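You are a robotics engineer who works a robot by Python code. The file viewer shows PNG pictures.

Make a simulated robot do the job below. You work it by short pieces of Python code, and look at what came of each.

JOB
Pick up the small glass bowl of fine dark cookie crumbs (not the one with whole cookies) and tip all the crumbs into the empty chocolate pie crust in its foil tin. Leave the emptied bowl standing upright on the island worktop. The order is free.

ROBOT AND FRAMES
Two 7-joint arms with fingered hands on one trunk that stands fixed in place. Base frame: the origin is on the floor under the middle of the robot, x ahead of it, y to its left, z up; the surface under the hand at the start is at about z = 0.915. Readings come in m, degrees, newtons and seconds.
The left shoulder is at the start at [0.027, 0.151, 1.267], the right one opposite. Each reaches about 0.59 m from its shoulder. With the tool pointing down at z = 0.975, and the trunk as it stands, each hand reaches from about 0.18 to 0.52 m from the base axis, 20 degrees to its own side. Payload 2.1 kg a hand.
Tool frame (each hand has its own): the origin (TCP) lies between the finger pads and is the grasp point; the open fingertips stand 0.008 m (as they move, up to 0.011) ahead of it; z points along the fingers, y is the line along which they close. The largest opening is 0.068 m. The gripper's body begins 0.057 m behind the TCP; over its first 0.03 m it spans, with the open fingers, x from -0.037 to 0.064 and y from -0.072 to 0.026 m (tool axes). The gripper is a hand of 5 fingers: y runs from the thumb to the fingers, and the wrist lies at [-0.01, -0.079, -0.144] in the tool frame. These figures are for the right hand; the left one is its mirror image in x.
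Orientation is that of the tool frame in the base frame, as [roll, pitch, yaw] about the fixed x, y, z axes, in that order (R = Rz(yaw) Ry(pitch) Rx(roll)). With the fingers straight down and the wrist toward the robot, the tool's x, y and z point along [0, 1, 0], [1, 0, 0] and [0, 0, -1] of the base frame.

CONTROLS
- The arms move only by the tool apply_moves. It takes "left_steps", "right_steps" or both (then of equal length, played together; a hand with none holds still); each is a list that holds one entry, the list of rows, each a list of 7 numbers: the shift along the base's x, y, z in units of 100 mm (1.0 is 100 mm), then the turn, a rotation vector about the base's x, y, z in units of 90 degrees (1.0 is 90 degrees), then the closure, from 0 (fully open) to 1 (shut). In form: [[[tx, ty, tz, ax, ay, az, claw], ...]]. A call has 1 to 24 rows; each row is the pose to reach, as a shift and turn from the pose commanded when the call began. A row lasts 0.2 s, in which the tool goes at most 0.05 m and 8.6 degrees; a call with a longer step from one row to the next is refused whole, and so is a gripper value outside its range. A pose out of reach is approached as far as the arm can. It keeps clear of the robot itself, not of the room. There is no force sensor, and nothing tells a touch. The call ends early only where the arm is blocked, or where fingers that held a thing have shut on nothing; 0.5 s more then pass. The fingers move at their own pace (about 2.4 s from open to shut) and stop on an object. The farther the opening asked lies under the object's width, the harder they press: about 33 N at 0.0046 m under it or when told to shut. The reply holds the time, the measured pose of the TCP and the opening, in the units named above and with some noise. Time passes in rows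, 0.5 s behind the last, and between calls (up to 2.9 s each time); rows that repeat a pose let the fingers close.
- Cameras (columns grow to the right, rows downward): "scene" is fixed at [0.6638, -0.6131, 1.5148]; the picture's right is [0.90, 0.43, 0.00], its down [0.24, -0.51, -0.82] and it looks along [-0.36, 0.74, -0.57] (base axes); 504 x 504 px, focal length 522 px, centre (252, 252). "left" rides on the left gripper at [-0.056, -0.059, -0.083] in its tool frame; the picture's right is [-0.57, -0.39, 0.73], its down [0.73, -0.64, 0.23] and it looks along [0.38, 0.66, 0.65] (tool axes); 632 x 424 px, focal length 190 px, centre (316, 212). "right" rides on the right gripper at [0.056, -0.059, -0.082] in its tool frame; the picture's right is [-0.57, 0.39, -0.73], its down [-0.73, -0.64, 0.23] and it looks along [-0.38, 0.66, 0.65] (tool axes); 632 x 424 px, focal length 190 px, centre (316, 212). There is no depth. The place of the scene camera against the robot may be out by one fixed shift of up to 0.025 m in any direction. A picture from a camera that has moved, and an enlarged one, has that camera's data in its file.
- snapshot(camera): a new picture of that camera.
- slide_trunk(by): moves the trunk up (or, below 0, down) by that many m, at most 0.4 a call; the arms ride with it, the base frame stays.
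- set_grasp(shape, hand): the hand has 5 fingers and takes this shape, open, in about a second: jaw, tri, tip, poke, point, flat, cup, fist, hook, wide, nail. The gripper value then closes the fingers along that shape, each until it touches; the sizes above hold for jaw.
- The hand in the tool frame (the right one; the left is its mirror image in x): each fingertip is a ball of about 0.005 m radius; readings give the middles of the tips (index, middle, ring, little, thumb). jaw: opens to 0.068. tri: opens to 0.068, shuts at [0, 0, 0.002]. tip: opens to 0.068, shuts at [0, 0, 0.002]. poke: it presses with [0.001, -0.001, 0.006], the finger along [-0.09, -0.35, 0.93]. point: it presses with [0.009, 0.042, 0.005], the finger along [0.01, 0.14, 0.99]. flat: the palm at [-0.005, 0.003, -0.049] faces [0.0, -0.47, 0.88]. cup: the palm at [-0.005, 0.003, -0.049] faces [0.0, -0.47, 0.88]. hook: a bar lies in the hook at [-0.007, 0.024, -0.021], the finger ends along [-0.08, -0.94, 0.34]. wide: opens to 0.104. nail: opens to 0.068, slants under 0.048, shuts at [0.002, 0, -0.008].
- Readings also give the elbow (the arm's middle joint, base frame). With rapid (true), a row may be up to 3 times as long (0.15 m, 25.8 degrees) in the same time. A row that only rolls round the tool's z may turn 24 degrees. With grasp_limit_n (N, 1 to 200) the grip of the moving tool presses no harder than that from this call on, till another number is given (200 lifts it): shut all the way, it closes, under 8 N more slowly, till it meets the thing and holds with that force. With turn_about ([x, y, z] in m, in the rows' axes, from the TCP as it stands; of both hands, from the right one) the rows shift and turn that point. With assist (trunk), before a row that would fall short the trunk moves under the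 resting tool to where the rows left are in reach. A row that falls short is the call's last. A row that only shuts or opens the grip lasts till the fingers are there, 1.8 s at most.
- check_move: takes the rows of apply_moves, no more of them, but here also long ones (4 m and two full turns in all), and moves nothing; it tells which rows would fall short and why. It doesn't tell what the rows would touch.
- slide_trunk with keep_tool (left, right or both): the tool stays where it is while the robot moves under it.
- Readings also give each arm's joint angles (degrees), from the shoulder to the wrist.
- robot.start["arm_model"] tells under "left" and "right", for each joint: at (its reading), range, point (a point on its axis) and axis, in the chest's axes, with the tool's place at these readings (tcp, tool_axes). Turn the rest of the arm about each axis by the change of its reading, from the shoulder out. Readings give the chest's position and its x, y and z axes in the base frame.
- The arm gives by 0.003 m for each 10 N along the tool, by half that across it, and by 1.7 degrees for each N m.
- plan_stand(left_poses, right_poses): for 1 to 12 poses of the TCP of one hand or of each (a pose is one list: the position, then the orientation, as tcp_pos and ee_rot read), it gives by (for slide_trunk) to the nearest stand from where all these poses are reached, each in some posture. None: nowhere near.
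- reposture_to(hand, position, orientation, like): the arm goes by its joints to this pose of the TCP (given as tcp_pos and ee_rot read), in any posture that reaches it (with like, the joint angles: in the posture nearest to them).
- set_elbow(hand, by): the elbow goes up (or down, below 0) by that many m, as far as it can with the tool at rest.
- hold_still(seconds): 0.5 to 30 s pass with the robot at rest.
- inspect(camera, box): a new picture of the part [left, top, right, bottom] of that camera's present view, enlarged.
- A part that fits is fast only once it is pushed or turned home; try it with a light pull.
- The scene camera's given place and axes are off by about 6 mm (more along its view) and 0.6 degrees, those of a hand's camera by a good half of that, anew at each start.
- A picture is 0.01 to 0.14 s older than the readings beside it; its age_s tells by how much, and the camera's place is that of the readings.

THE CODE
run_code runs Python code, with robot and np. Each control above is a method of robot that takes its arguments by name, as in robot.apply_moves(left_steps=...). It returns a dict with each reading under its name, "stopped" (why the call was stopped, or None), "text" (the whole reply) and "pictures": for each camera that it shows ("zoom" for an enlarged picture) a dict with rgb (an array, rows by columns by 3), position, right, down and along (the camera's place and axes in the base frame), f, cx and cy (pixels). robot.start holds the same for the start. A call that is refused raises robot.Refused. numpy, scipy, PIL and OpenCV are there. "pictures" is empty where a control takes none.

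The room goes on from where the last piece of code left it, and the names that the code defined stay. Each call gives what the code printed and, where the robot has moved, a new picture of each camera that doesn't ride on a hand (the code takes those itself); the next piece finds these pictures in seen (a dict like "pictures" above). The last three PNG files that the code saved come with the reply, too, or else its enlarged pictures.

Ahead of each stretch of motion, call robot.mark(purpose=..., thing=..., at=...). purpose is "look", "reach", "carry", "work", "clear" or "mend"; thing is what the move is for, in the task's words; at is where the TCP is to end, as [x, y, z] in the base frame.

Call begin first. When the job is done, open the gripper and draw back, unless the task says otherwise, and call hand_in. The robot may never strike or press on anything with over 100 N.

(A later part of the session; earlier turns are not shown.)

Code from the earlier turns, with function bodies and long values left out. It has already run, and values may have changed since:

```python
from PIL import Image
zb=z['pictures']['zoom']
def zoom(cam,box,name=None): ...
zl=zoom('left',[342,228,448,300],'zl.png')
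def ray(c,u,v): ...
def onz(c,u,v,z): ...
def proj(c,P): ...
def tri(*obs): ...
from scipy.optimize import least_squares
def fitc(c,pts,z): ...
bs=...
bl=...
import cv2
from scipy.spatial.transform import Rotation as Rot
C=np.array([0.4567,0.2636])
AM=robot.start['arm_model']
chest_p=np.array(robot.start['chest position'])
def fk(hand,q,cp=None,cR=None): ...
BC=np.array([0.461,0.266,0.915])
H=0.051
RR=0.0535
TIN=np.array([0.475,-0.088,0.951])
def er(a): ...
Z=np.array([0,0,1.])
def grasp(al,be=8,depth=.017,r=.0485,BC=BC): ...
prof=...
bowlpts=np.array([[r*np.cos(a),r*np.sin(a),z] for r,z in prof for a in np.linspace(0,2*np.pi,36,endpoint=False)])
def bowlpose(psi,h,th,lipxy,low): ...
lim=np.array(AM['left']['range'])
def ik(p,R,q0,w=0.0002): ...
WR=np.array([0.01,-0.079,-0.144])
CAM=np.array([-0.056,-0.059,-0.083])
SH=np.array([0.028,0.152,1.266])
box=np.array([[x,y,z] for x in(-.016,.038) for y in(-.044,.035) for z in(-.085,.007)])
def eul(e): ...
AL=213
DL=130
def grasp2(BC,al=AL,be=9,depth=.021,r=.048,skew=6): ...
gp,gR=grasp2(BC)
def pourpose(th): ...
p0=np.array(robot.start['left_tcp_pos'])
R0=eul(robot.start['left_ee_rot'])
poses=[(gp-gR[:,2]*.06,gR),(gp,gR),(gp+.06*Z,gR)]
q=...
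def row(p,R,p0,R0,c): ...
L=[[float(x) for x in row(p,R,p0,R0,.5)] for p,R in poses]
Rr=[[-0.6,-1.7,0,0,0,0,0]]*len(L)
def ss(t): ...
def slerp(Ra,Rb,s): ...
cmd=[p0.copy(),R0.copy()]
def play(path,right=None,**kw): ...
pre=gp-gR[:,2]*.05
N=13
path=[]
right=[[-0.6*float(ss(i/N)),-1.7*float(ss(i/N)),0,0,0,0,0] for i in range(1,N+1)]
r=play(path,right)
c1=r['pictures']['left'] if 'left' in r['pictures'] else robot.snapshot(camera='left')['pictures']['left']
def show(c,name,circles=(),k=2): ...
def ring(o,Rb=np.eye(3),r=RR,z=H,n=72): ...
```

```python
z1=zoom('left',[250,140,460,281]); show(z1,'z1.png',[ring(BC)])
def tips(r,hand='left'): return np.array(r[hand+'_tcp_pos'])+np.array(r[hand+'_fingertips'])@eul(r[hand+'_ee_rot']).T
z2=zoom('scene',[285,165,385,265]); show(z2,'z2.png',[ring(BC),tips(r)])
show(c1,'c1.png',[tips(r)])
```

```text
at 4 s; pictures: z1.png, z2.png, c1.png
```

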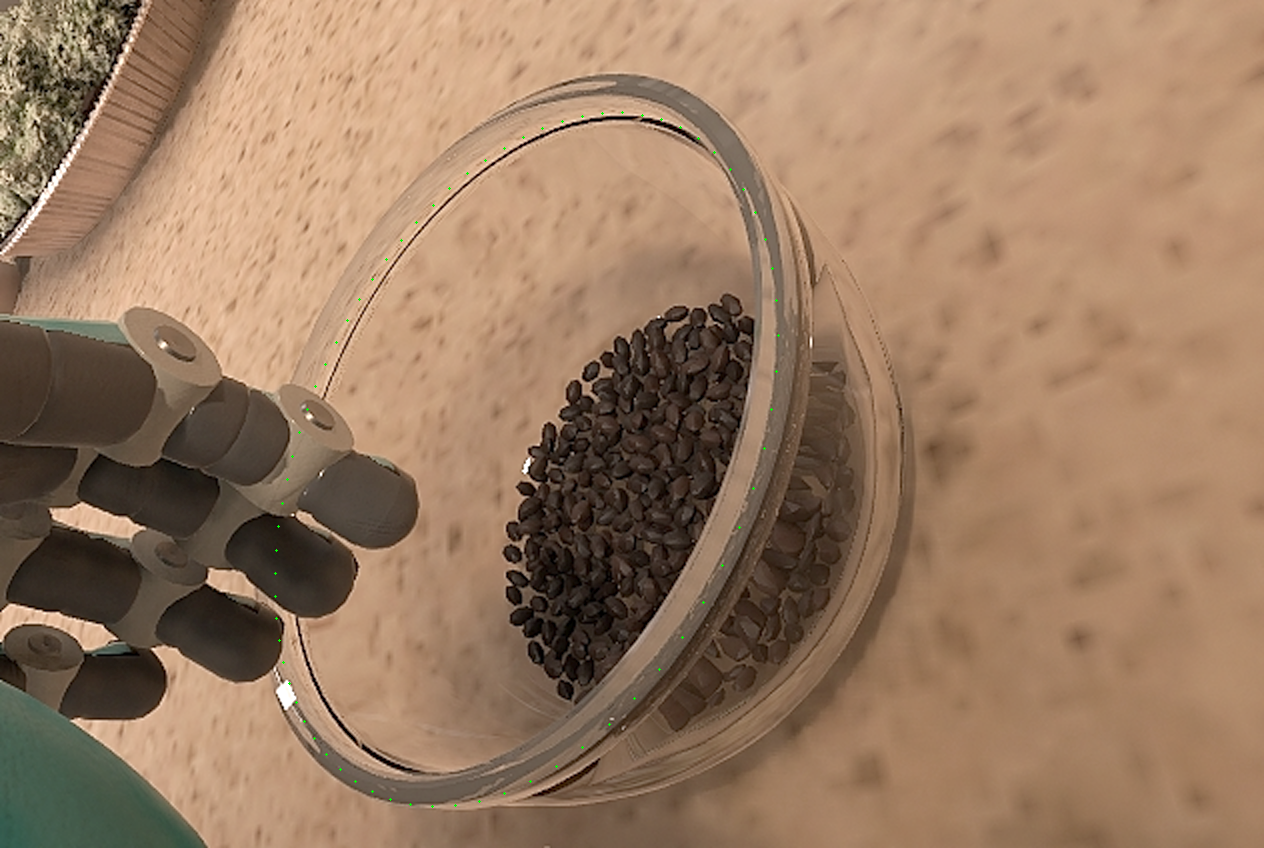

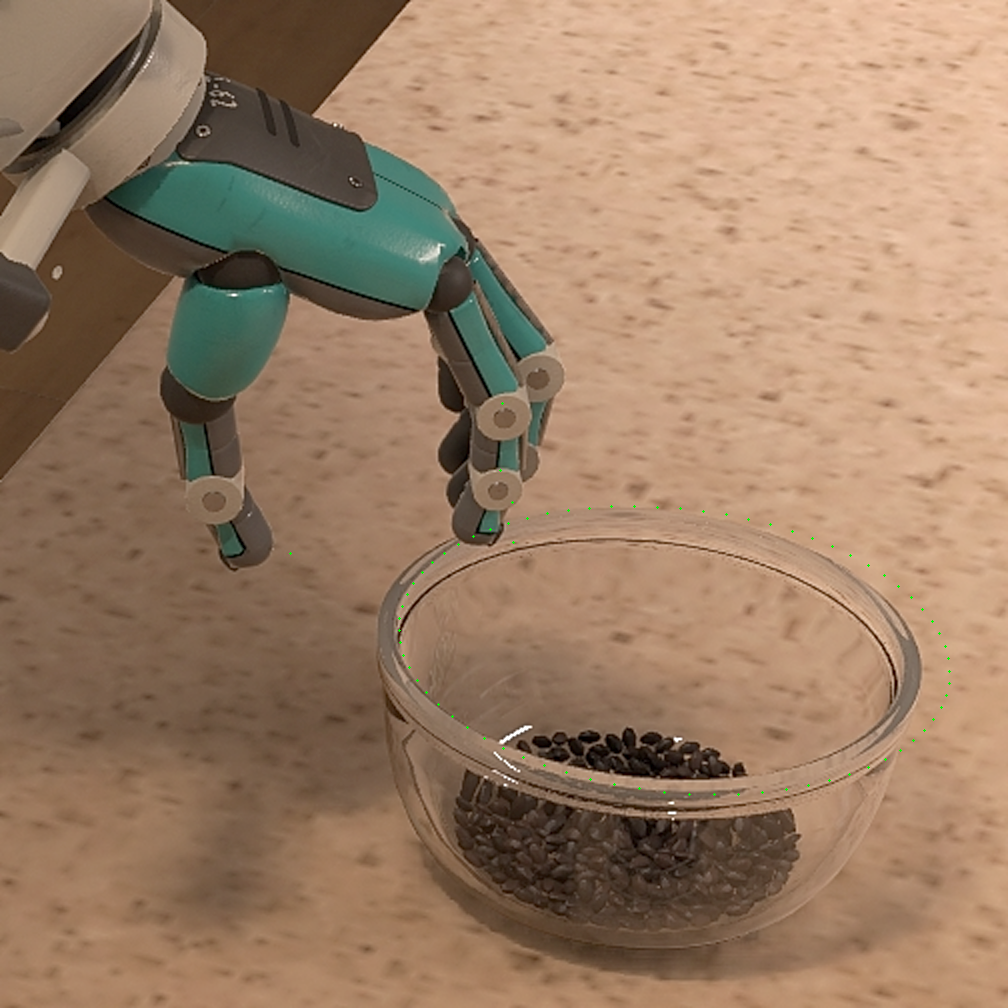

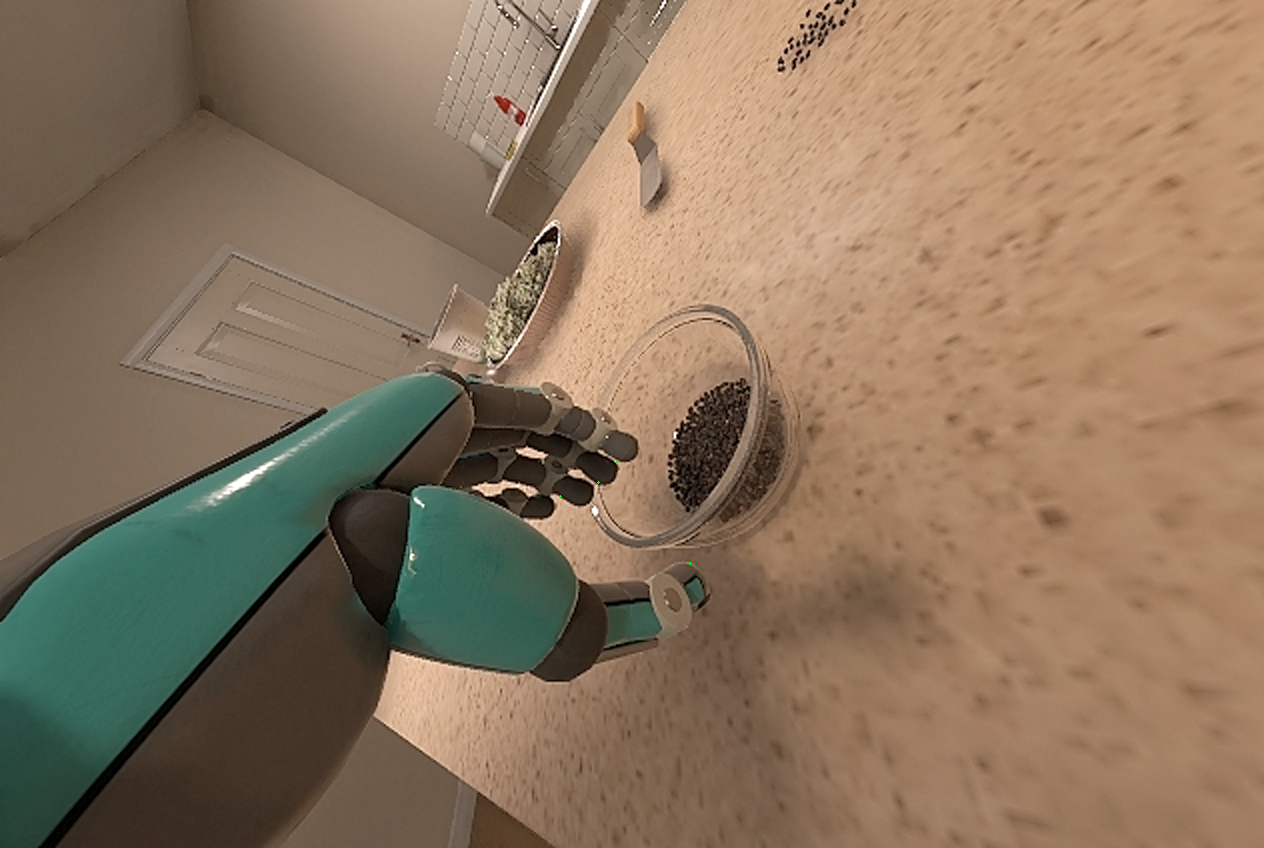

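```python
b1=np.array([(300,372),(335,290),(385,215),(440,155),(500,110),(560,83),(615,73),(680,88),(735,130),(775,195),(797,280),(802,370),(785,470),(750,555),(705,630),(640,705),(570,765),(500,797),(420,806),(350,790),(300,745),(275,680)])/2
for z in (.958,.961,.964,.967,.97):
    print(z,fitc(z1,b1,z),fitc(zl,bl,z))
z2c=dict(z2); z2c['cx']=z2['cx']-13.5; z2c['cy']=z2['cy']-5
zbc=dict(zb); k=zb['f']/z2['f']; zbc['cx']=zb['cx']-13.5*k; zbc['cy']=zb['cy']-5*k
for z in (.961,.964,.967,.97): print(z,fitc(zbc,bs,z))
```

```text
0.958 (array([0.4724, 0.2764, 0.0632]), np.float64(0.0019)) (array([0.4668, 0.2704, 0.0555]), np.float64(0.0006))
0.961 (array([0.4697, 0.273 , 0.0615]), np.float64(0.0018)) (array([0.4658, 0.2694, 0.0551]), np.float64(0.0006))
0.964 (array([0.467 , 0.2697, 0.0598]), np.float64(0.0018)) (array([0.4648, 0.2684, 0.0548]), np.float64(0.0006))
0.967 (array([0.4643, 0.2664, 0.058 ]), np.float64(0.0017)) (array([0.4638, 0.2673, 0.0544]), np.float64(0.0006))
0.97 (array([0.4616, 0.2631, 0.0563]), np.float64(0.0017)) (array([0.4628, 0.2663, 0.054 ]), np.float64(0.0005))
0.961 (array([0.4607, 0.2703, 0.0535]), np.float64(0.0008))
0.964 (array([0.4618, 0.2655, 0.0532]), np.float64(0.0008))
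0.967 (array([0.4629, 0.2607, 0.0529]), np.float64(0.0008))
0.97 (array([0.464 , 0.2559, 0.0526]), np.float64(0.0008))
at 4 s; pictures: none, as the robot has not moved
```

```python
BC=np.array([0.462,0.264,0.915])
gp,gR=grasp2(BC)
a=cmd[0].copy()
path=[(a+(gp-a)*ss(i/5),gR,0.5+0.15*i/5) for i in range(1,6)]+[(gp,gR,1.0)]
robot.mark(purpose='reach',thing='small glass bowl of cookie crumbs',at=[float(x) for x in gp])
r=play(path)
z1=zoom('left',[210,120,450,320]); show(z1,'z1.png',[ring(BC)])
z2=zoom('scene',[285,175,385,275]); show(z2,'z2.png',[ring(np.r_[C,.915],r=.0532)])
g_hand=z1
```

```text
stopped: None
time: 6.5
left_tcp_pos: [0.4211, 0.2369, 0.9466]
left_ee_rot: [171.0, 0.0, 116.8]
left_grip_width: 0.0
left_shape: jaw
left_fingertips: [[-0.005, 0.0046, 0.0037], [0.0066, 0.005, 0.0021], [0.018, 0.0077, -0.0001], [0.0277, 0.016, -0.0084], [-0.0003, -0.0035, 0.0033]]
left_joint angles: [47.8, 45.2, -71.7, 79.8, 13.0, -56.3, 84.4]
left_elbow: [0.1567, 0.2902, 1.1551]
right_tcp_pos: [0.3336, -0.2966, 1.2164]
right_ee_rot: [-180.0, -0.1, 90.1]
right_grip_width: 0.0678
right_shape: jaw
right_fingertips: [[0.0041, 0.0379, 0.0023], [-0.0074, 0.039, 0.0035], [-0.0177, 0.0396, -0.0009], [-0.0277, 0.0366, -0.0115], [0.0001, -0.0383, 0.0008]]
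right_joint angles: [60.6, 79.0, -29.2, 108.1, 78.1, -86.6, 23.1]
right_elbow: [0.0829, -0.3623, 1.258]
left joints allow a turn about the tool's z of: [40.0, -70.0]
trunk travel left (down, up): [-0.506, 0.397]
chest position: [0.0114, -0.0001, 1.2678]
chest axes: [[0.9994, 0.0, -0.0346], [0.0, 1.0, 0.0006], [0.0346, -0.0006, 0.9994]]
err [-0.0006 -0.001   0.0016] [ 0.  -0.  -0.2]
at 6 s; pictures: scene, z1.png, z2.png
```

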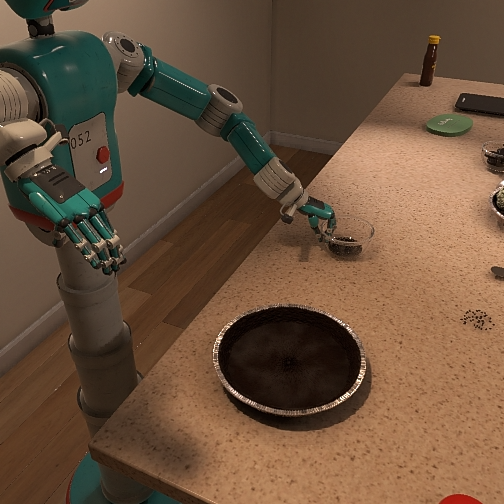

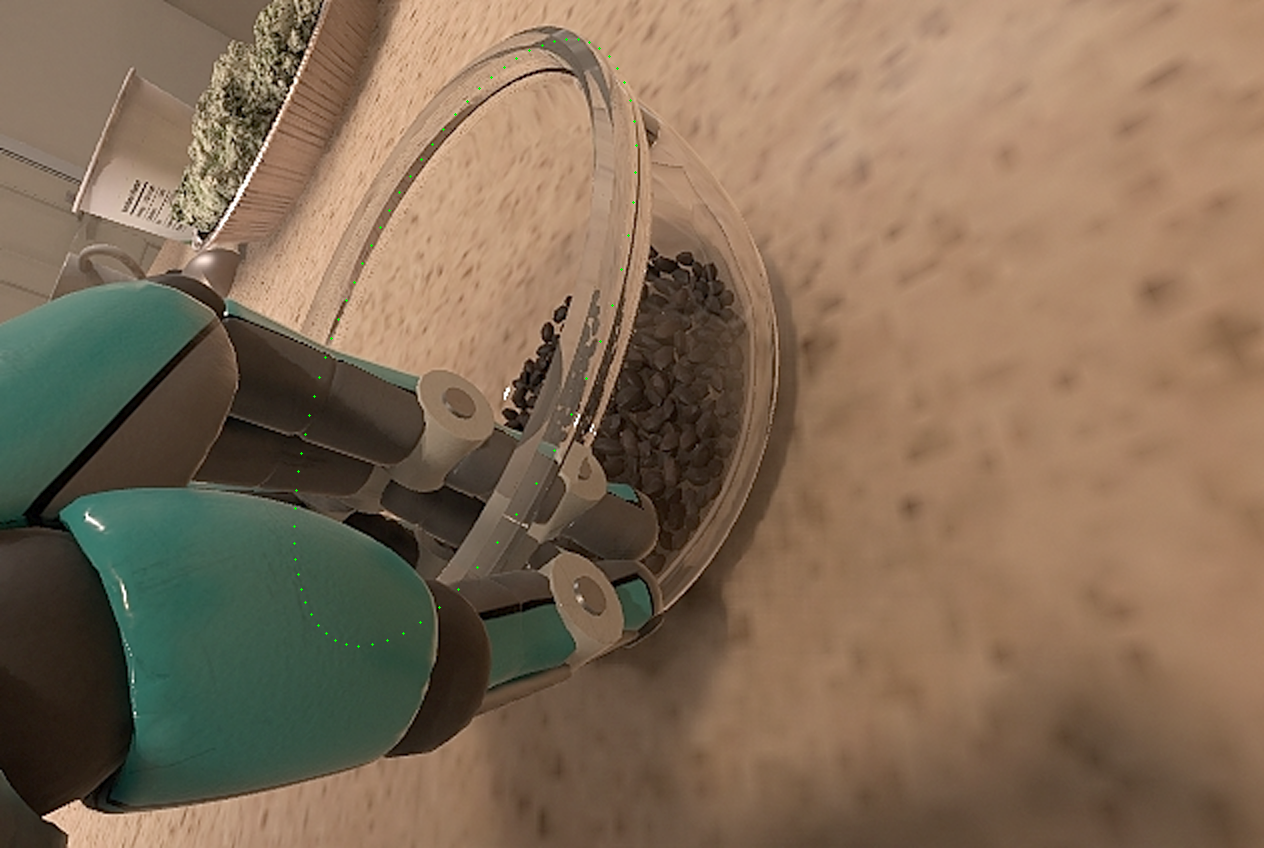

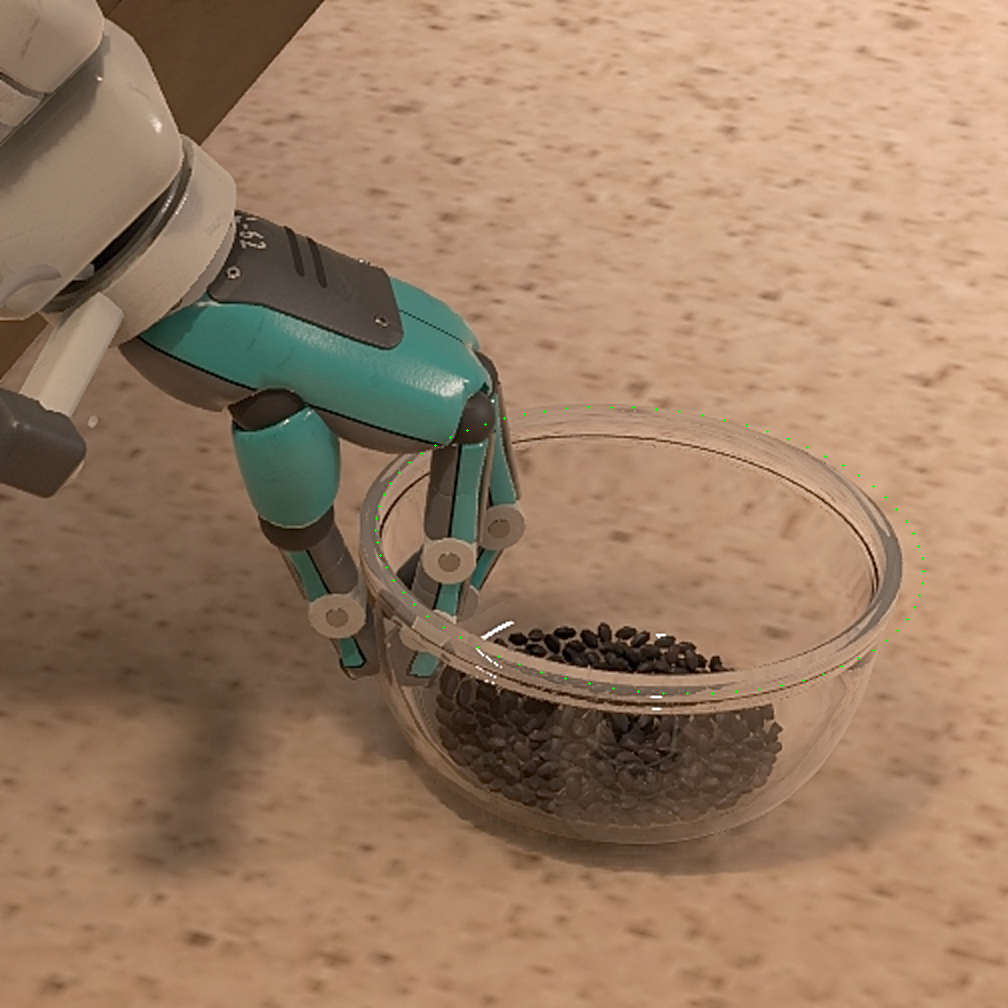

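```python
g_read=r
robot.mark(purpose='carry',thing='small glass bowl of cookie crumbs',at=[0.421,-0.092,1.03])
path=[(gp+Z*0.055*ss(i/5)+np.array([0,-0.012,0])*(i/5)**3,gR,1.0) for i in range(1,6)]
r=play(path)
def held(r):
    R=eul(r['left_ee_rot'])@eul(g_read['left_ee_rot']).T
    return np.array(r['left_tcp_pos'])+R@(BC-np.array(g_read['left_tcp_pos'])),R
z1=zoom('left',[210,120,450,320]); show(z1,'z1.png',[ring(*held(r))])
z2=zoom('scene',[285,165,385,265]); show(z2,'z2.png',[ring(*held(r))])
```

```text
stopped: None
time: 8.0
left_tcp_pos: [0.4207, 0.2257, 1.0015]
left_ee_rot: [171.0, 0.0, 116.8]
left_grip_width: 0.0
left_shape: jaw
left_fingertips: [[-0.0028, -0.0079, -0.0007], [0.0075, -0.0008, 0.0025], [0.0179, 0.0037, 0.0001], [0.0287, 0.0138, -0.0078], [-0.0125, 0.0135, -0.0046]]
left_joint angles: [54.4, 49.7, -71.7, 92.8, 19.5, -67.3, 81.9]
left_elbow: [0.1613, 0.302, 1.1772]
right_tcp_pos: [0.3338, -0.2966, 1.2163]
right_ee_rot: [-180.0, -0.1, 90.1]
right_grip_width: 0.0678
right_shape: jaw
right_fingertips: [[0.0041, 0.0379, 0.0023], [-0.0074, 0.039, 0.0035], [-0.0177, 0.0396, -0.0009], [-0.0277, 0.0366, -0.0115], [0.0001, -0.0383, 0.0008]]
right_joint angles: [60.5, 79.1, -29.2, 108.2, 78.1, -86.4, 23.1]
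right_elbow: [0.0829, -0.3623, 1.258]
left joints allow a turn about the tool's z of: [50.0, -90.0]
trunk travel left (down, up): [-0.506, 0.397]
chest position: [0.0115, -0.0001, 1.2683]
chest axes: [[0.9994, 0.0, -0.0346], [0.0, 1.0, 0.0007], [0.0346, -0.0007, 0.9994]]
err [-0.001  -0.0002  0.0015] [ 0.  -0.  -0.2]
at 8 s; pictures: scene, z1.png, z2.png
```

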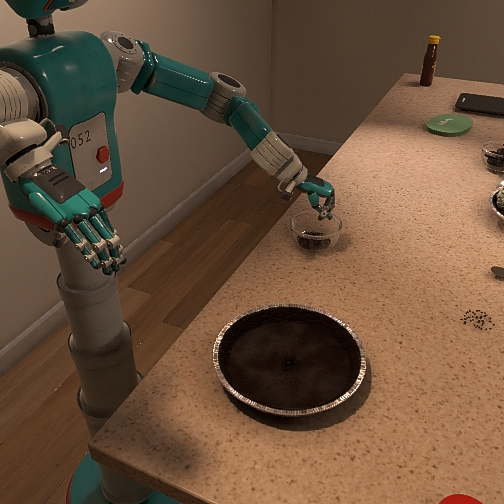

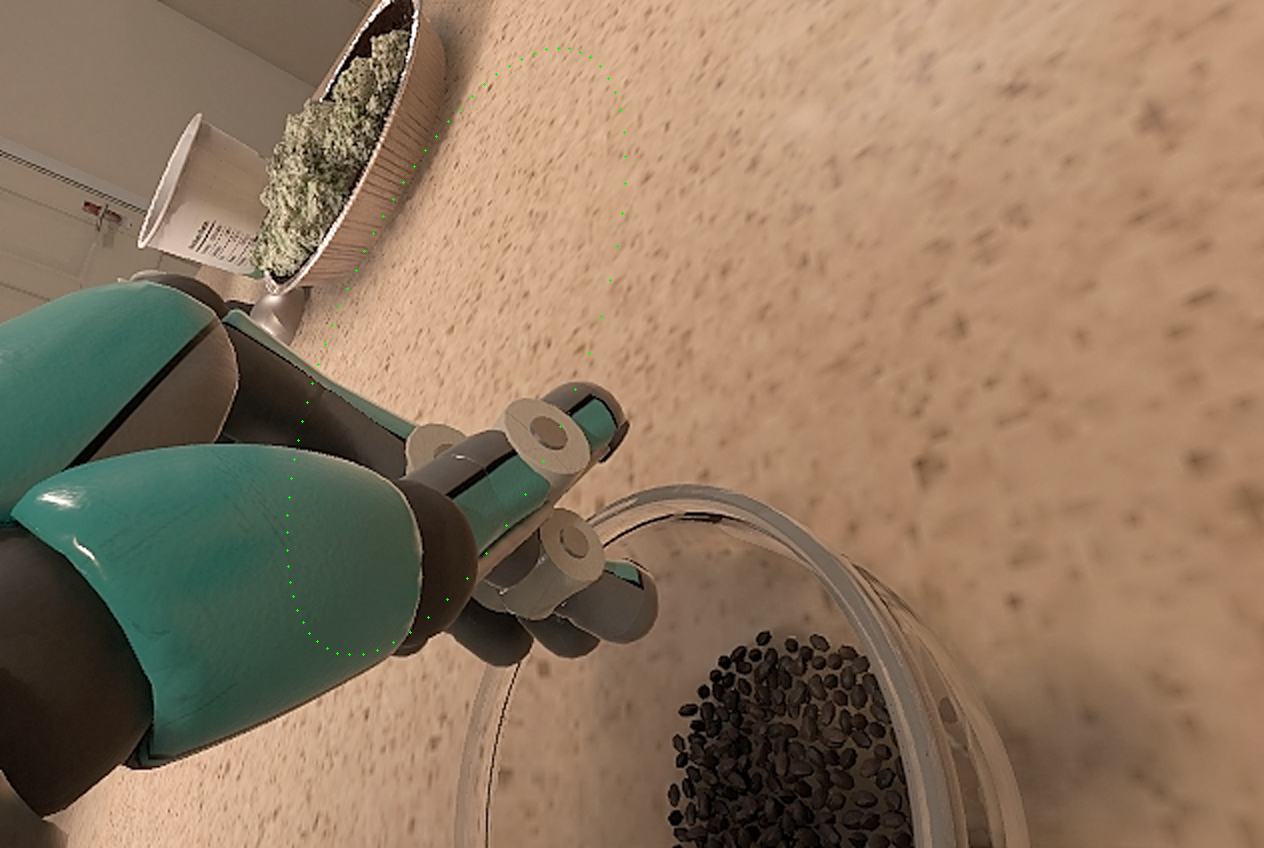

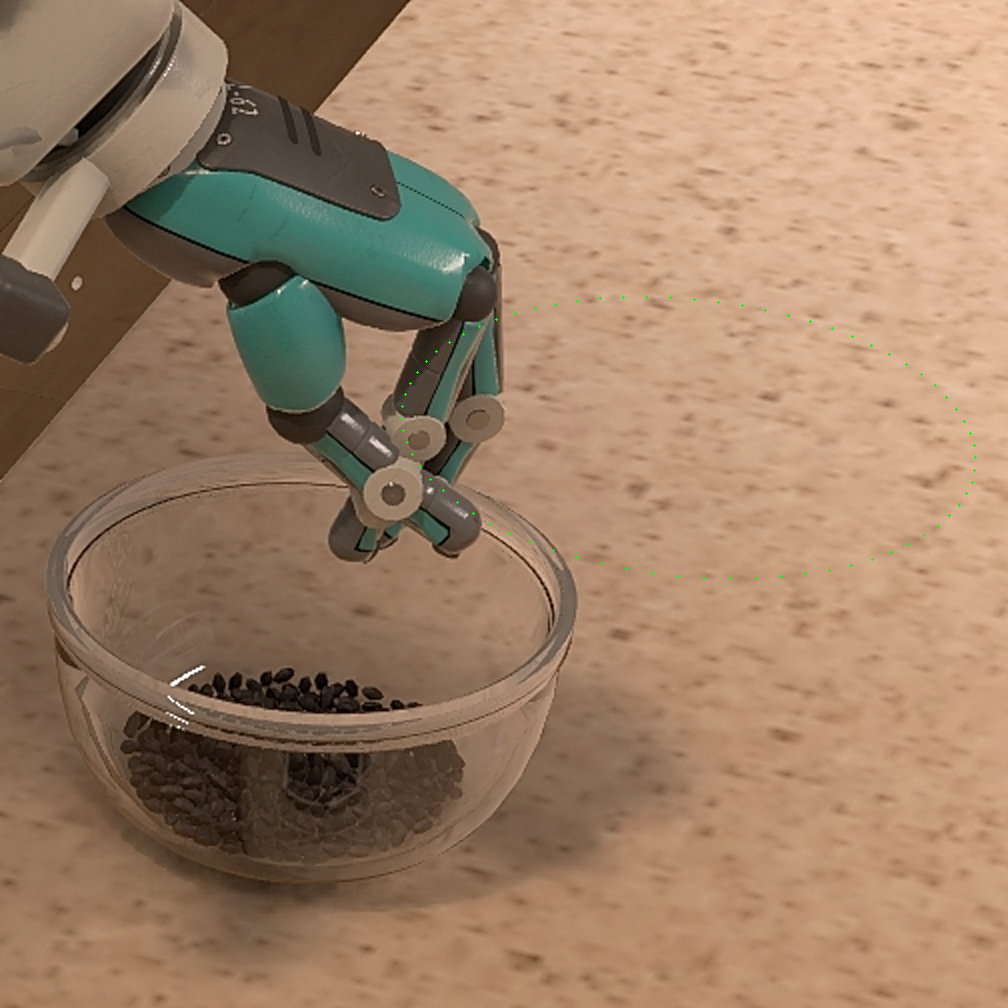

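```python
c2=robot.snapshot(camera='left')['pictures']['left']; show(c2,'c2.png')
z3=zoom('scene',[240,160,420,340]); show(z3,'z3.png')
b2=np.array([(48,585),(65,533),(110,492),(170,467),(250,457),(500,503),(555,548),(577,605),(560,665),(510,702),(430,725),(340,731),(240,722),(150,694),(80,650)])/2
z2c=dict(z2); z2c['cx']=z2['cx']-13.5; z2c['cy']=z2['cy']-5
f=fitc(z2c,b2,.965); print(f)
Rg=eul(g_read['left_ee_rot']); print('centre in tool frame of the grasp',Rg.T@(np.r_[f[0][:2],.945]-g_read['left_tcp_pos']))
z4=zoom('left',[270,210,480,400]); show(z4,'z4.png')
```

```text
(array([0.3955, 0.2558, 0.0532]), np.float64(0.0009))
centre in tool frame of the grasp [ 0.02841234 -0.0144025  -0.00066119]
at 8 s; pictures: c2.png, z3.png, z4.png
```

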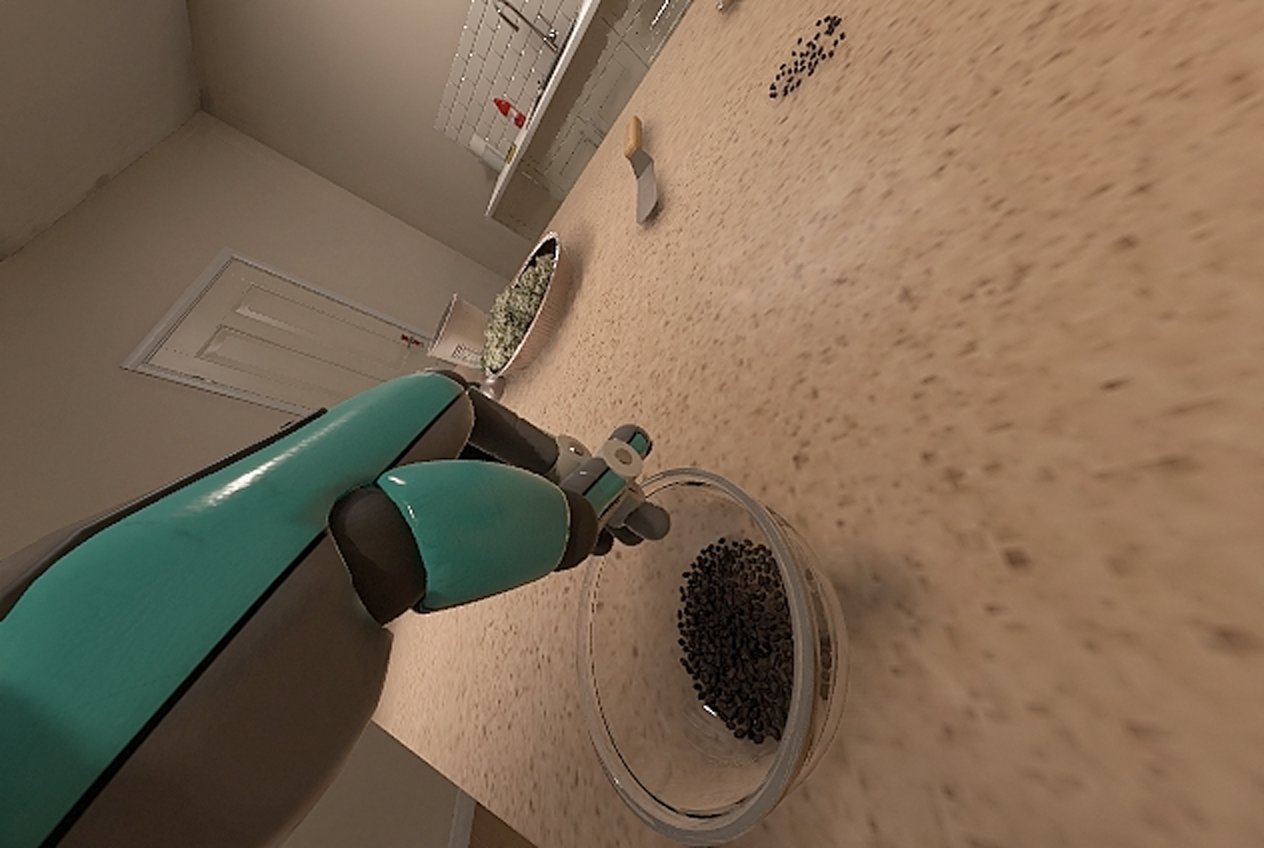

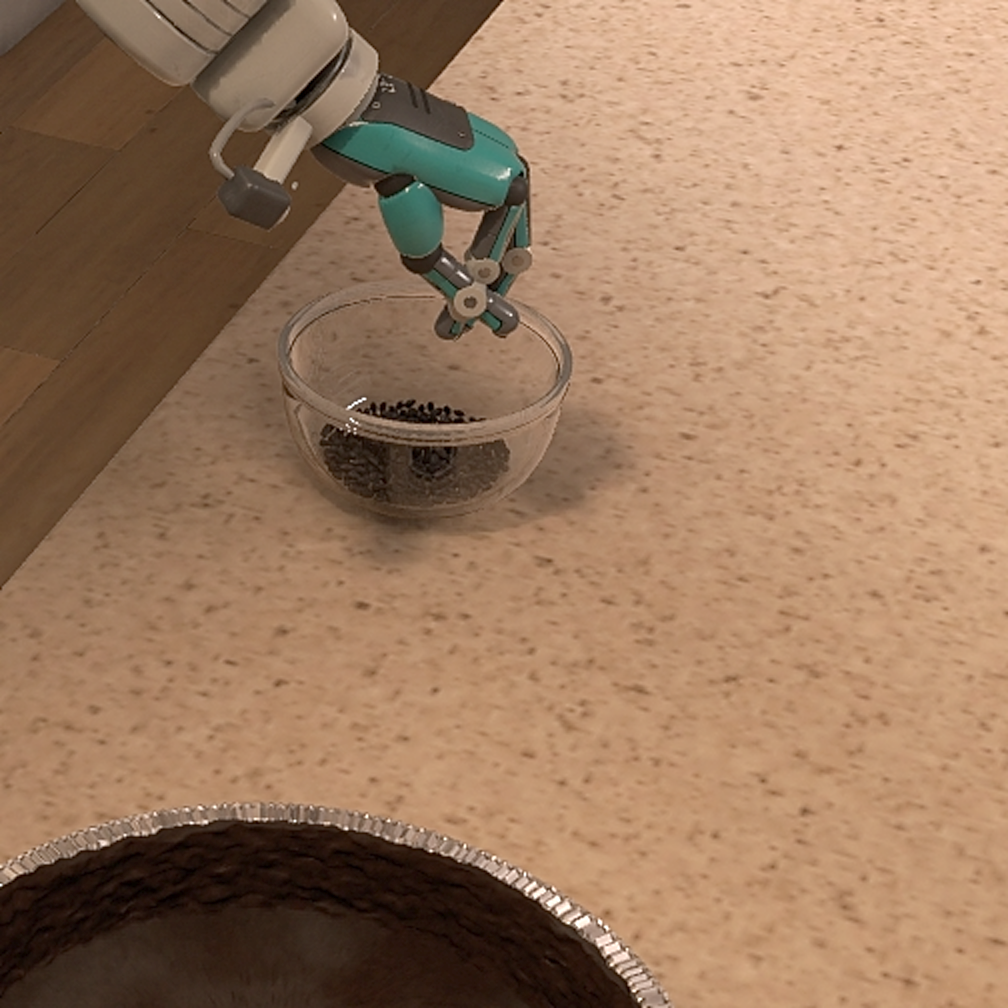

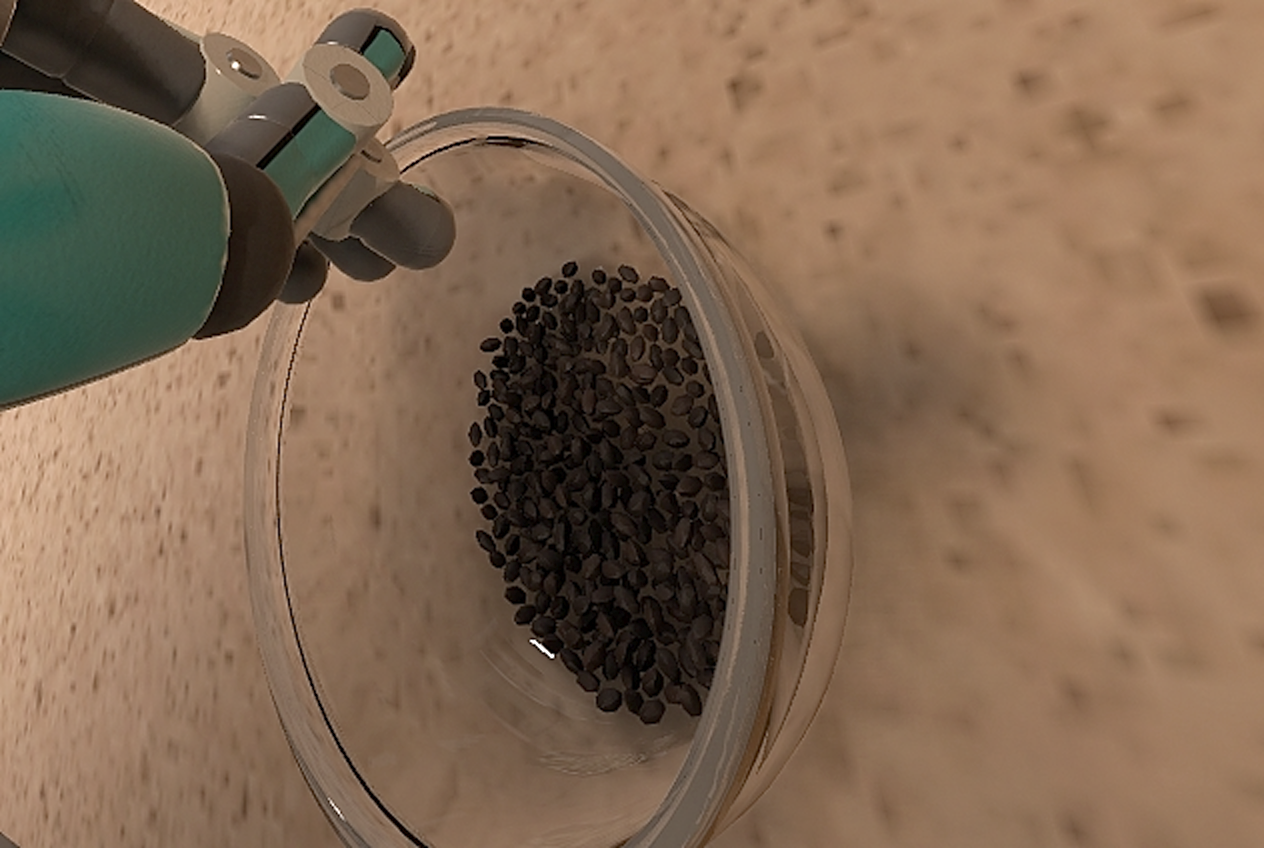

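```python
b4=np.array([(400,133),(450,112),(500,107),(560,122),(630,170),(690,240),(740,330),(768,430),(778,540),(772,650),(745,760),(700,840),(340,845),(290,760),(257,650),(244,530),(250,410),(275,310)])/2
for z in (.962,.965,.968,.971): print(z,fitc(z4,b4,z))
B2=np.array([0.3965,0.256,0.915])
BE,GA=15,12
def hgrasp(hand,o,az,be=BE,ga=GA,depth=.019,r=.048):
    p,R=grasp(az,be,depth,r,o)
    return p,R@Rot.from_euler('y',-ga if hand=='left' else ga,degrees=True).as_matrix()
O=np.zeros(3)
GL=hgrasp('left',O,90); GR=hgrasp('right',O,-90)
def both(o,Rb): return (o+Rb@GL[0],Rb@GL[1]),(o+Rb@GR[0],Rb@GR[1])
ST=np.array([0.372,0.11,0.915])
def pp2(th):
    lip=np.array([np.interp(th,[0,30,60,75,90,135],[.318,.35,.425,.46,.48,.487]),np.interp(th,[0,30,60,135],[.06,-.04,-.08,-.085])])
    low=np.interp(th,[0,50,100,135],[.975,.972,.975,.995])
    return bowlpose(180,180,th,lip,low)
def ik2(hand,p,R,q0,dz,w=0.0002):
    cp=chest_p+[0,0,dz]
    def f(q):
        pp,RRr,_=fk(hand,q,cp)
        return np.r_[(pp-p)*10,Rot.from_matrix(RRr@R.T).as_rotvec(),(q-q0)*w]
    r=least_squares(f,np.clip(q0,lim[:,0]+1,lim[:,1]-1),bounds=(lim[:,0],lim[:,1]),x_scale=50)
    return r.x,np.linalg.norm(r.fun[:6]),fk(hand,r.x,cp)[2]
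DZ=-0.09
M=np.array([-1,1,1])
def report(hand,poses,q,dz=DZ):
    m=M if hand=='right' else np.ones(3)
    for p,R in poses:
        q,e,pts=ik2(hand,p,R,q,dz); w=p+R@(WR*m); cam=p+R@(CAM*m)
        print(p.round(3),q.round(0),round(e,3),'el',pts[3].round(2),'w',w.round(3),round(np.linalg.norm(w-pts[1]),3),'cam',cam.round(3),round(np.linalg.norm((cam-TIN)[:2]),3),'lo',(p+(box*m)@R.T)[:,2].min().round(3))
seq=[(ST,np.eye(3)),(ST+.06*Z,np.eye(3))]+[pp2(t) for t in (15,30,45,60,75,90,105,120,135)]
PL=[both(*s)[0] for s in seq]; PR=[both(*s)[1] for s in seq]
g0=hgrasp('right',B2,-140)
report('left',PL,np.array(r['left_joint angles']))
print()
report('right',[(g0[0]+.05*Z,g0[1]),g0]+PR,np.array(r['right_joint angles']))
cmdR=[np.array(robot.start['right_tcp_pos'])+[-.06,-.17,0],eul(robot.start['right_ee_rot'])]
def rows(P,c0,c=.5,dz=0): return [[float(x) for x in row(p-dz*Z,R,c0[0],c0[1],c)] for p,R in P]
wait=(np.array([.36,.36,1.03]),hgrasp('left',O,135)[1])
print(robot.check_move(left_steps=[rows([wait,wait]+PL,cmd,dz=DZ)],right_steps=[rows([(g0[0]+.05*Z,g0[1]),g0]+PR,cmdR,dz=DZ)])['text'])
```

```text
0.962 (array([0.3916, 0.2648, 0.0599]), np.float64(0.0008))
0.965 (array([0.3913, 0.2616, 0.0583]), np.float64(0.0008))
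0.968 (array([0.3911, 0.2583, 0.0566]), np.float64(0.0007))
0.971 (array([0.3908, 0.255 , 0.055 ]), np.float64(0.0007))
[0.372 0.158 0.947] [  60.   24.  -27.   33.   87. -104.  -89.] 0.002 el [0.21 0.23 1.09] w [0.412 0.27  1.061] 0.418 cam [0.334 0.239 1.021] 0.356 lo 0.921
[0.372 0.158 1.007] [  62.   28.  -24.   47.   91. -109.  -74.] 0.0 el [0.21 0.24 1.1 ] w [0.412 0.27  1.121] 0.405 cam [0.334 0.239 1.081] 0.356 lo 0.981
[0.391 0.058 1.012] [ 55.  19. -26.  69.  84. -93. -66.] 0.0 el [0.21 0.21 1.07] w [0.4   0.17  1.132] 0.374 cam [0.335 0.139 1.074] 0.267 lo 0.994
[0.406 0.008 1.016] [ 53.  14. -29.  78.  75. -81. -68.] 0.0 el [0.21 0.19 1.06] w [0.383 0.12  1.135] 0.359 cam [0.336 0.089 1.062] 0.225 lo 0.995
[ 0.439 -0.012  1.019] [ 54.  11. -31.  75.  69. -70. -79.] 0.0 el [0.21 0.18 1.06] w [0.387 0.1   1.127] 0.365 cam [0.36  0.069 1.045] 0.195 lo 0.996
[ 0.468 -0.032  1.021] [ 54.   7. -32.  70.  65. -57. -92.] 0.0 el [0.21 0.16 1.06] w [0.39  0.08  1.112] 0.374 cam [0.385 0.049 1.026] 0.164 lo 0.999
[ 0.492 -0.033  1.023] [  52.    5.  -31.   65.   68.  -46. -110.] 0.0 el [0.21 0.16 1.05] w [0.393 0.079 1.09 ] 0.381 cam [0.411 0.048 1.006] 0.15 lo 1.002
[ 0.499 -0.034  1.028] [  47.    4.  -30.   66.   74.  -36. -131.] 0.0 el [0.2  0.16 1.04] w [0.385 0.078 1.068] 0.38 cam [0.425 0.047 0.99 ] 0.144 lo 1.011
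[ 0.487 -0.035  1.034] [  40.    3.  -26.   71.   82.  -31. -155.] 0.0 el [0.18 0.15 1.02] w [0.367 0.077 1.043] 0.371 cam [0.425 0.046 0.979] 0.143 lo 1.012
[ 0.474 -0.036  1.042] [  35.    4.  -28.   77.   90.  -25. -172.] 0.077 el [0.17 0.16 1.01] w [0.356 0.076 1.02 ] 0.371 cam [0.429 0.045 0.973] 0.141 lo 0.998
[ 0.463 -0.037  1.046] [  37.   13.  -42.   84.   90.   -9. -172.] 0.239 el [0.17 0.18 1.01] w [0.354 0.075 0.994] 0.381 cam [0.437 0.044 0.967] 0.138 lo 0.982

[0.36  0.225 0.997] [ 62. -19. -65.  60.  31. -51.  35.] 0.0 el [ 0.21 -0.06  1.09] w [0.299 0.123 1.111] 0.39 cam [0.274 0.202 1.071] 0.353 lo 0.971
[0.36  0.225 0.947] [ 57. -21. -68.  51.  29. -41.  33.] 0.0 el [ 0.19 -0.05  1.07] w [0.299 0.123 1.061] 0.401 cam [0.274 0.202 1.021] 0.353 lo 0.921
[0.372 0.062 0.947] [ 59.  -3. -35.  40.  79. -81. -66.] 0.001 el [ 0.22 -0.12  1.08] w [ 0.412 -0.05   1.061] 0.413 cam [ 0.334 -0.019  1.021] 0.157 lo 0.921
[0.372 0.062 1.007] [ 62.  -1. -34.  52.  80. -87. -54.] 0.0 el [ 0.23 -0.13  1.09] w [ 0.412 -0.05   1.121] 0.4 cam [ 0.334 -0.019  1.081] 0.157 lo 0.981
[ 0.391 -0.038  1.012] [ 56.  17. -27.  70.  83. -91. -64.] 0.0 el [ 0.21 -0.2   1.07] w [ 0.4   -0.15   1.132] 0.374 cam [ 0.335 -0.119  1.074] 0.143 lo 0.994
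[ 0.406 -0.088  1.016] [ 51.  25. -22.  77.  83. -87. -77.] 0.0 el [ 0.2  -0.23  1.06] w [ 0.383 -0.2    1.135] 0.361 cam [ 0.336 -0.169  1.062] 0.161 lo 0.995
[ 0.439 -0.108  1.019] [ 51.  26. -19.  73.  82. -80. -93.] 0.0 el [ 0.19 -0.24  1.06] w [ 0.387 -0.22   1.127] 0.368 cam [ 0.36  -0.189  1.045] 0.153 lo 0.996
[ 0.468 -0.128  1.021] [  50.   26.  -16.   67.   83.  -73. -112.] 0.0 el [ 0.19 -0.24  1.06] w [ 0.39  -0.24   1.112] 0.378 cam [ 0.385 -0.209  1.026] 0.151 lo 0.999
[ 0.492 -0.129  1.023] [  48.   23.  -12.   63.   85.  -65. -131.] 0.0 el [ 0.19 -0.23  1.05] w [ 0.393 -0.241  1.09 ] 0.385 cam [ 0.411 -0.21   1.006] 0.138 lo 1.002
[ 0.499 -0.13   1.028] [  44.   20.   -7.   63.   90.  -61. -150.] 0.0 el [ 0.19 -0.22  1.04] w [ 0.385 -0.242  1.068] 0.384 cam [ 0.425 -0.211  0.99 ] 0.133 lo 1.011
[ 0.487 -0.131  1.034] [  36.   17.   -0.   69.   96.  -59. -168.] 0.0 el [ 0.17 -0.21  1.02] w [ 0.367 -0.243  1.043] 0.375 cam [ 0.425 -0.212  0.979] 0.134 lo 1.012
[ 0.474 -0.132  1.042] [  30.   12.    8.   79.   90.  -60. -172.] 0.143 el [ 0.15 -0.2   1.  ] w [ 0.356 -0.244  1.02 ] 0.375 cam [ 0.429 -0.213  0.973] 0.133 lo 0.998
[ 0.463 -0.133  1.046] [  24.   14.    5.   89.   90.  -54. -172.] 0.347 el [ 0.13 -0.2   0.99] w [ 0.354 -0.245  0.994] 0.385 cam [ 0.437 -0.214  0.967] 0.132 lo 0.982
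left hand would fall short: row 12, 13 (row 12: joint 7 at its end (1 is at the shoulder); short by 0.006 m and 7.0 degrees; another posture of the arm reaches the last pose; with assist the robot looks for a place from which the rows are in reach)
left fingertips at the last pose, as now bent (base frame): [[0.463, -0.031, 1.135], [0.459, -0.037, 1.144], [0.45, -0.042, 1.151], [0.437, -0.048, 1.154], [0.46, -0.047, 1.122]]
right fingertips at the last pose, as now bent (base frame): [[0.458, -0.096, 1.129], [0.453, -0.094, 1.138], [0.444, -0.094, 1.146], [0.43, -0.099, 1.148], [0.47, -0.17, 1.146]]
at 8 s; pictures: scene
```

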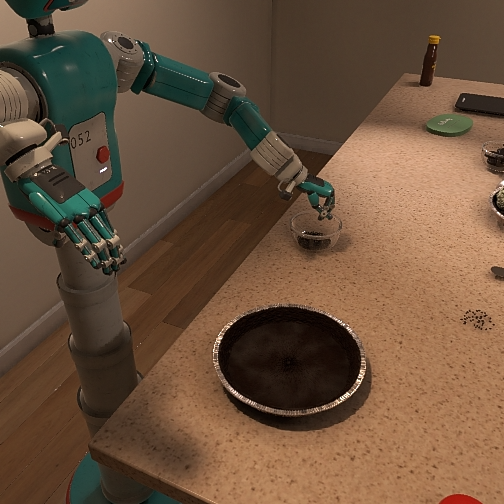

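```python
def ikj3(hand,p,R,q0,j3,dz):
    cp=chest_p+[0,0,dz]
    def f(q):
        pp,RRr,_=fk(hand,q,cp)
        return np.r_[(pp-p)*10,Rot.from_matrix(RRr@R.T).as_rotvec(),(q[2]-j3)*.01,(q-q0)*1e-5]
    r=least_squares(f,q0,x_scale=50)
    return r.x,np.linalg.norm(r.fun[:6]),fk(hand,r.x,cp)[2]
for dz in (-.05,-.09,-.14):
  for h in (180,168):
    o,Rb=bowlpose(180,h,132,(.487,-.088),.995)
    for hand,(p,R) in zip(('left','right'),both(o,Rb)):
        q=np.array([35,4,-10,77,90,-35,-175.]); out=[]
        for j3 in (-10,-30,-50,-70,-90):
            q,e,pts=ikj3(hand,p,R,q,j3,dz); out.append(f"{q[[1,4,5,6]].round(0)} z{pts[3][2]:.2f}")
        print(dz,h,hand,' '.join(out))
```

```text
-0.05 180 left [  -8.  116.  -46. -230.] z1.04 [   1.  143.  -39. -240.] z1.05 [   8.  175.  -35. -255.] z1.06 [  12.  206.  -37. -271.] z1.08 [  14.  233.  -43. -282.] z1.10
-0.05 180 right [  20.  135.  -64. -224.] z1.05 [  28.  157.  -60. -233.] z1.07 [  33.  179.  -58. -242.] z1.08 [  37.  199.  -59. -251.] z1.10 [  38.  217.  -62. -258.] z1.11
-0.05 168 left [  -6.  124.  -68. -240.] z1.10 [  -4.  145.  -66. -242.] z1.10 [  -2.  166.  -65. -244.] z1.10 [  -1.  187.  -65. -247.] z1.10 [  -1.  208.  -66. -250.] z1.10
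-0.05 168 right [  19.  137.  -43. -226.] z1.03 [  31.  168.  -37. -244.] z1.05 [  39.  198.  -38. -263.] z1.07 [  43.  221.  -42. -276.] z1.09 [  44.  238.  -49. -284.] z1.11
-0.09 180 left [  -8.  104.  -42. -213.] z1.00 [   4.  132.  -30. -224.] z1.01 [  13.  172.  -24. -249.] z1.02 [  18.  213.  -27. -275.] z1.05 [  20.  242.  -35. -290.] z1.07
-0.09 180 right [  23.  132.  -57. -214.] z1.01 [  33.  157.  -50. -225.] z1.03 [  40.  180.  -48. -238.] z1.05 [  44.  201.  -50. -249.] z1.07 [  46.  219.  -54. -258.] z1.10
-0.09 168 left [  -4.  113.  -58. -218.] z1.03 [   3.  137.  -51. -224.] z1.04 [   9.  162.  -47. -234.] z1.05 [  13.  189.  -46. -246.] z1.06 [  14.  213.  -49. -256.] z1.08
-0.09 168 right [  22.  130.  -36. -213.] z0.99 [  36.  167.  -28. -238.] z1.02 [  44.  203.  -29. -263.] z1.05 [  49.  227.  -35. -279.] z1.07 [  50.  243.  -42. -287.] z1.09
-0.14 180 left [  -8.   89.  -40. -194.] z0.95 [   6.  113.  -24. -199.] z0.96 [  16.  163.  -14. -234.] z0.99 [  23.  225.  -18. -282.] z1.02 [  25.  254.  -28. -298.] z1.05
-0.14 180 right [  27.  128.  -50. -200.] z0.97 [  39.  155.  -42. -215.] z1.00 [  46.  181.  -39. -232.] z1.02 [  51.  202.  -41. -245.] z1.05 [  52.  220.  -46. -256.] z1.07
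-0.14 168 left [  -4.  104.  -54. -202.] z0.98 [   7.  129.  -43. -209.] z0.99 [  15.  158.  -36. -223.] z1.01 [  20.  189.  -35. -241.] z1.03 [  21.  218.  -39. -256.] z1.06
-0.14 168 right [  26.  117.  -31. -194.] z0.95 [  41.  161.  -19. -224.] z0.98 [  50.  208.  -20. -263.] z1.02 [  54.  234.  -27. -282.] z1.04 [  56.  249.  -35. -290.] z1.07
at 8 s; pictures: none, as the robot has not moved
```

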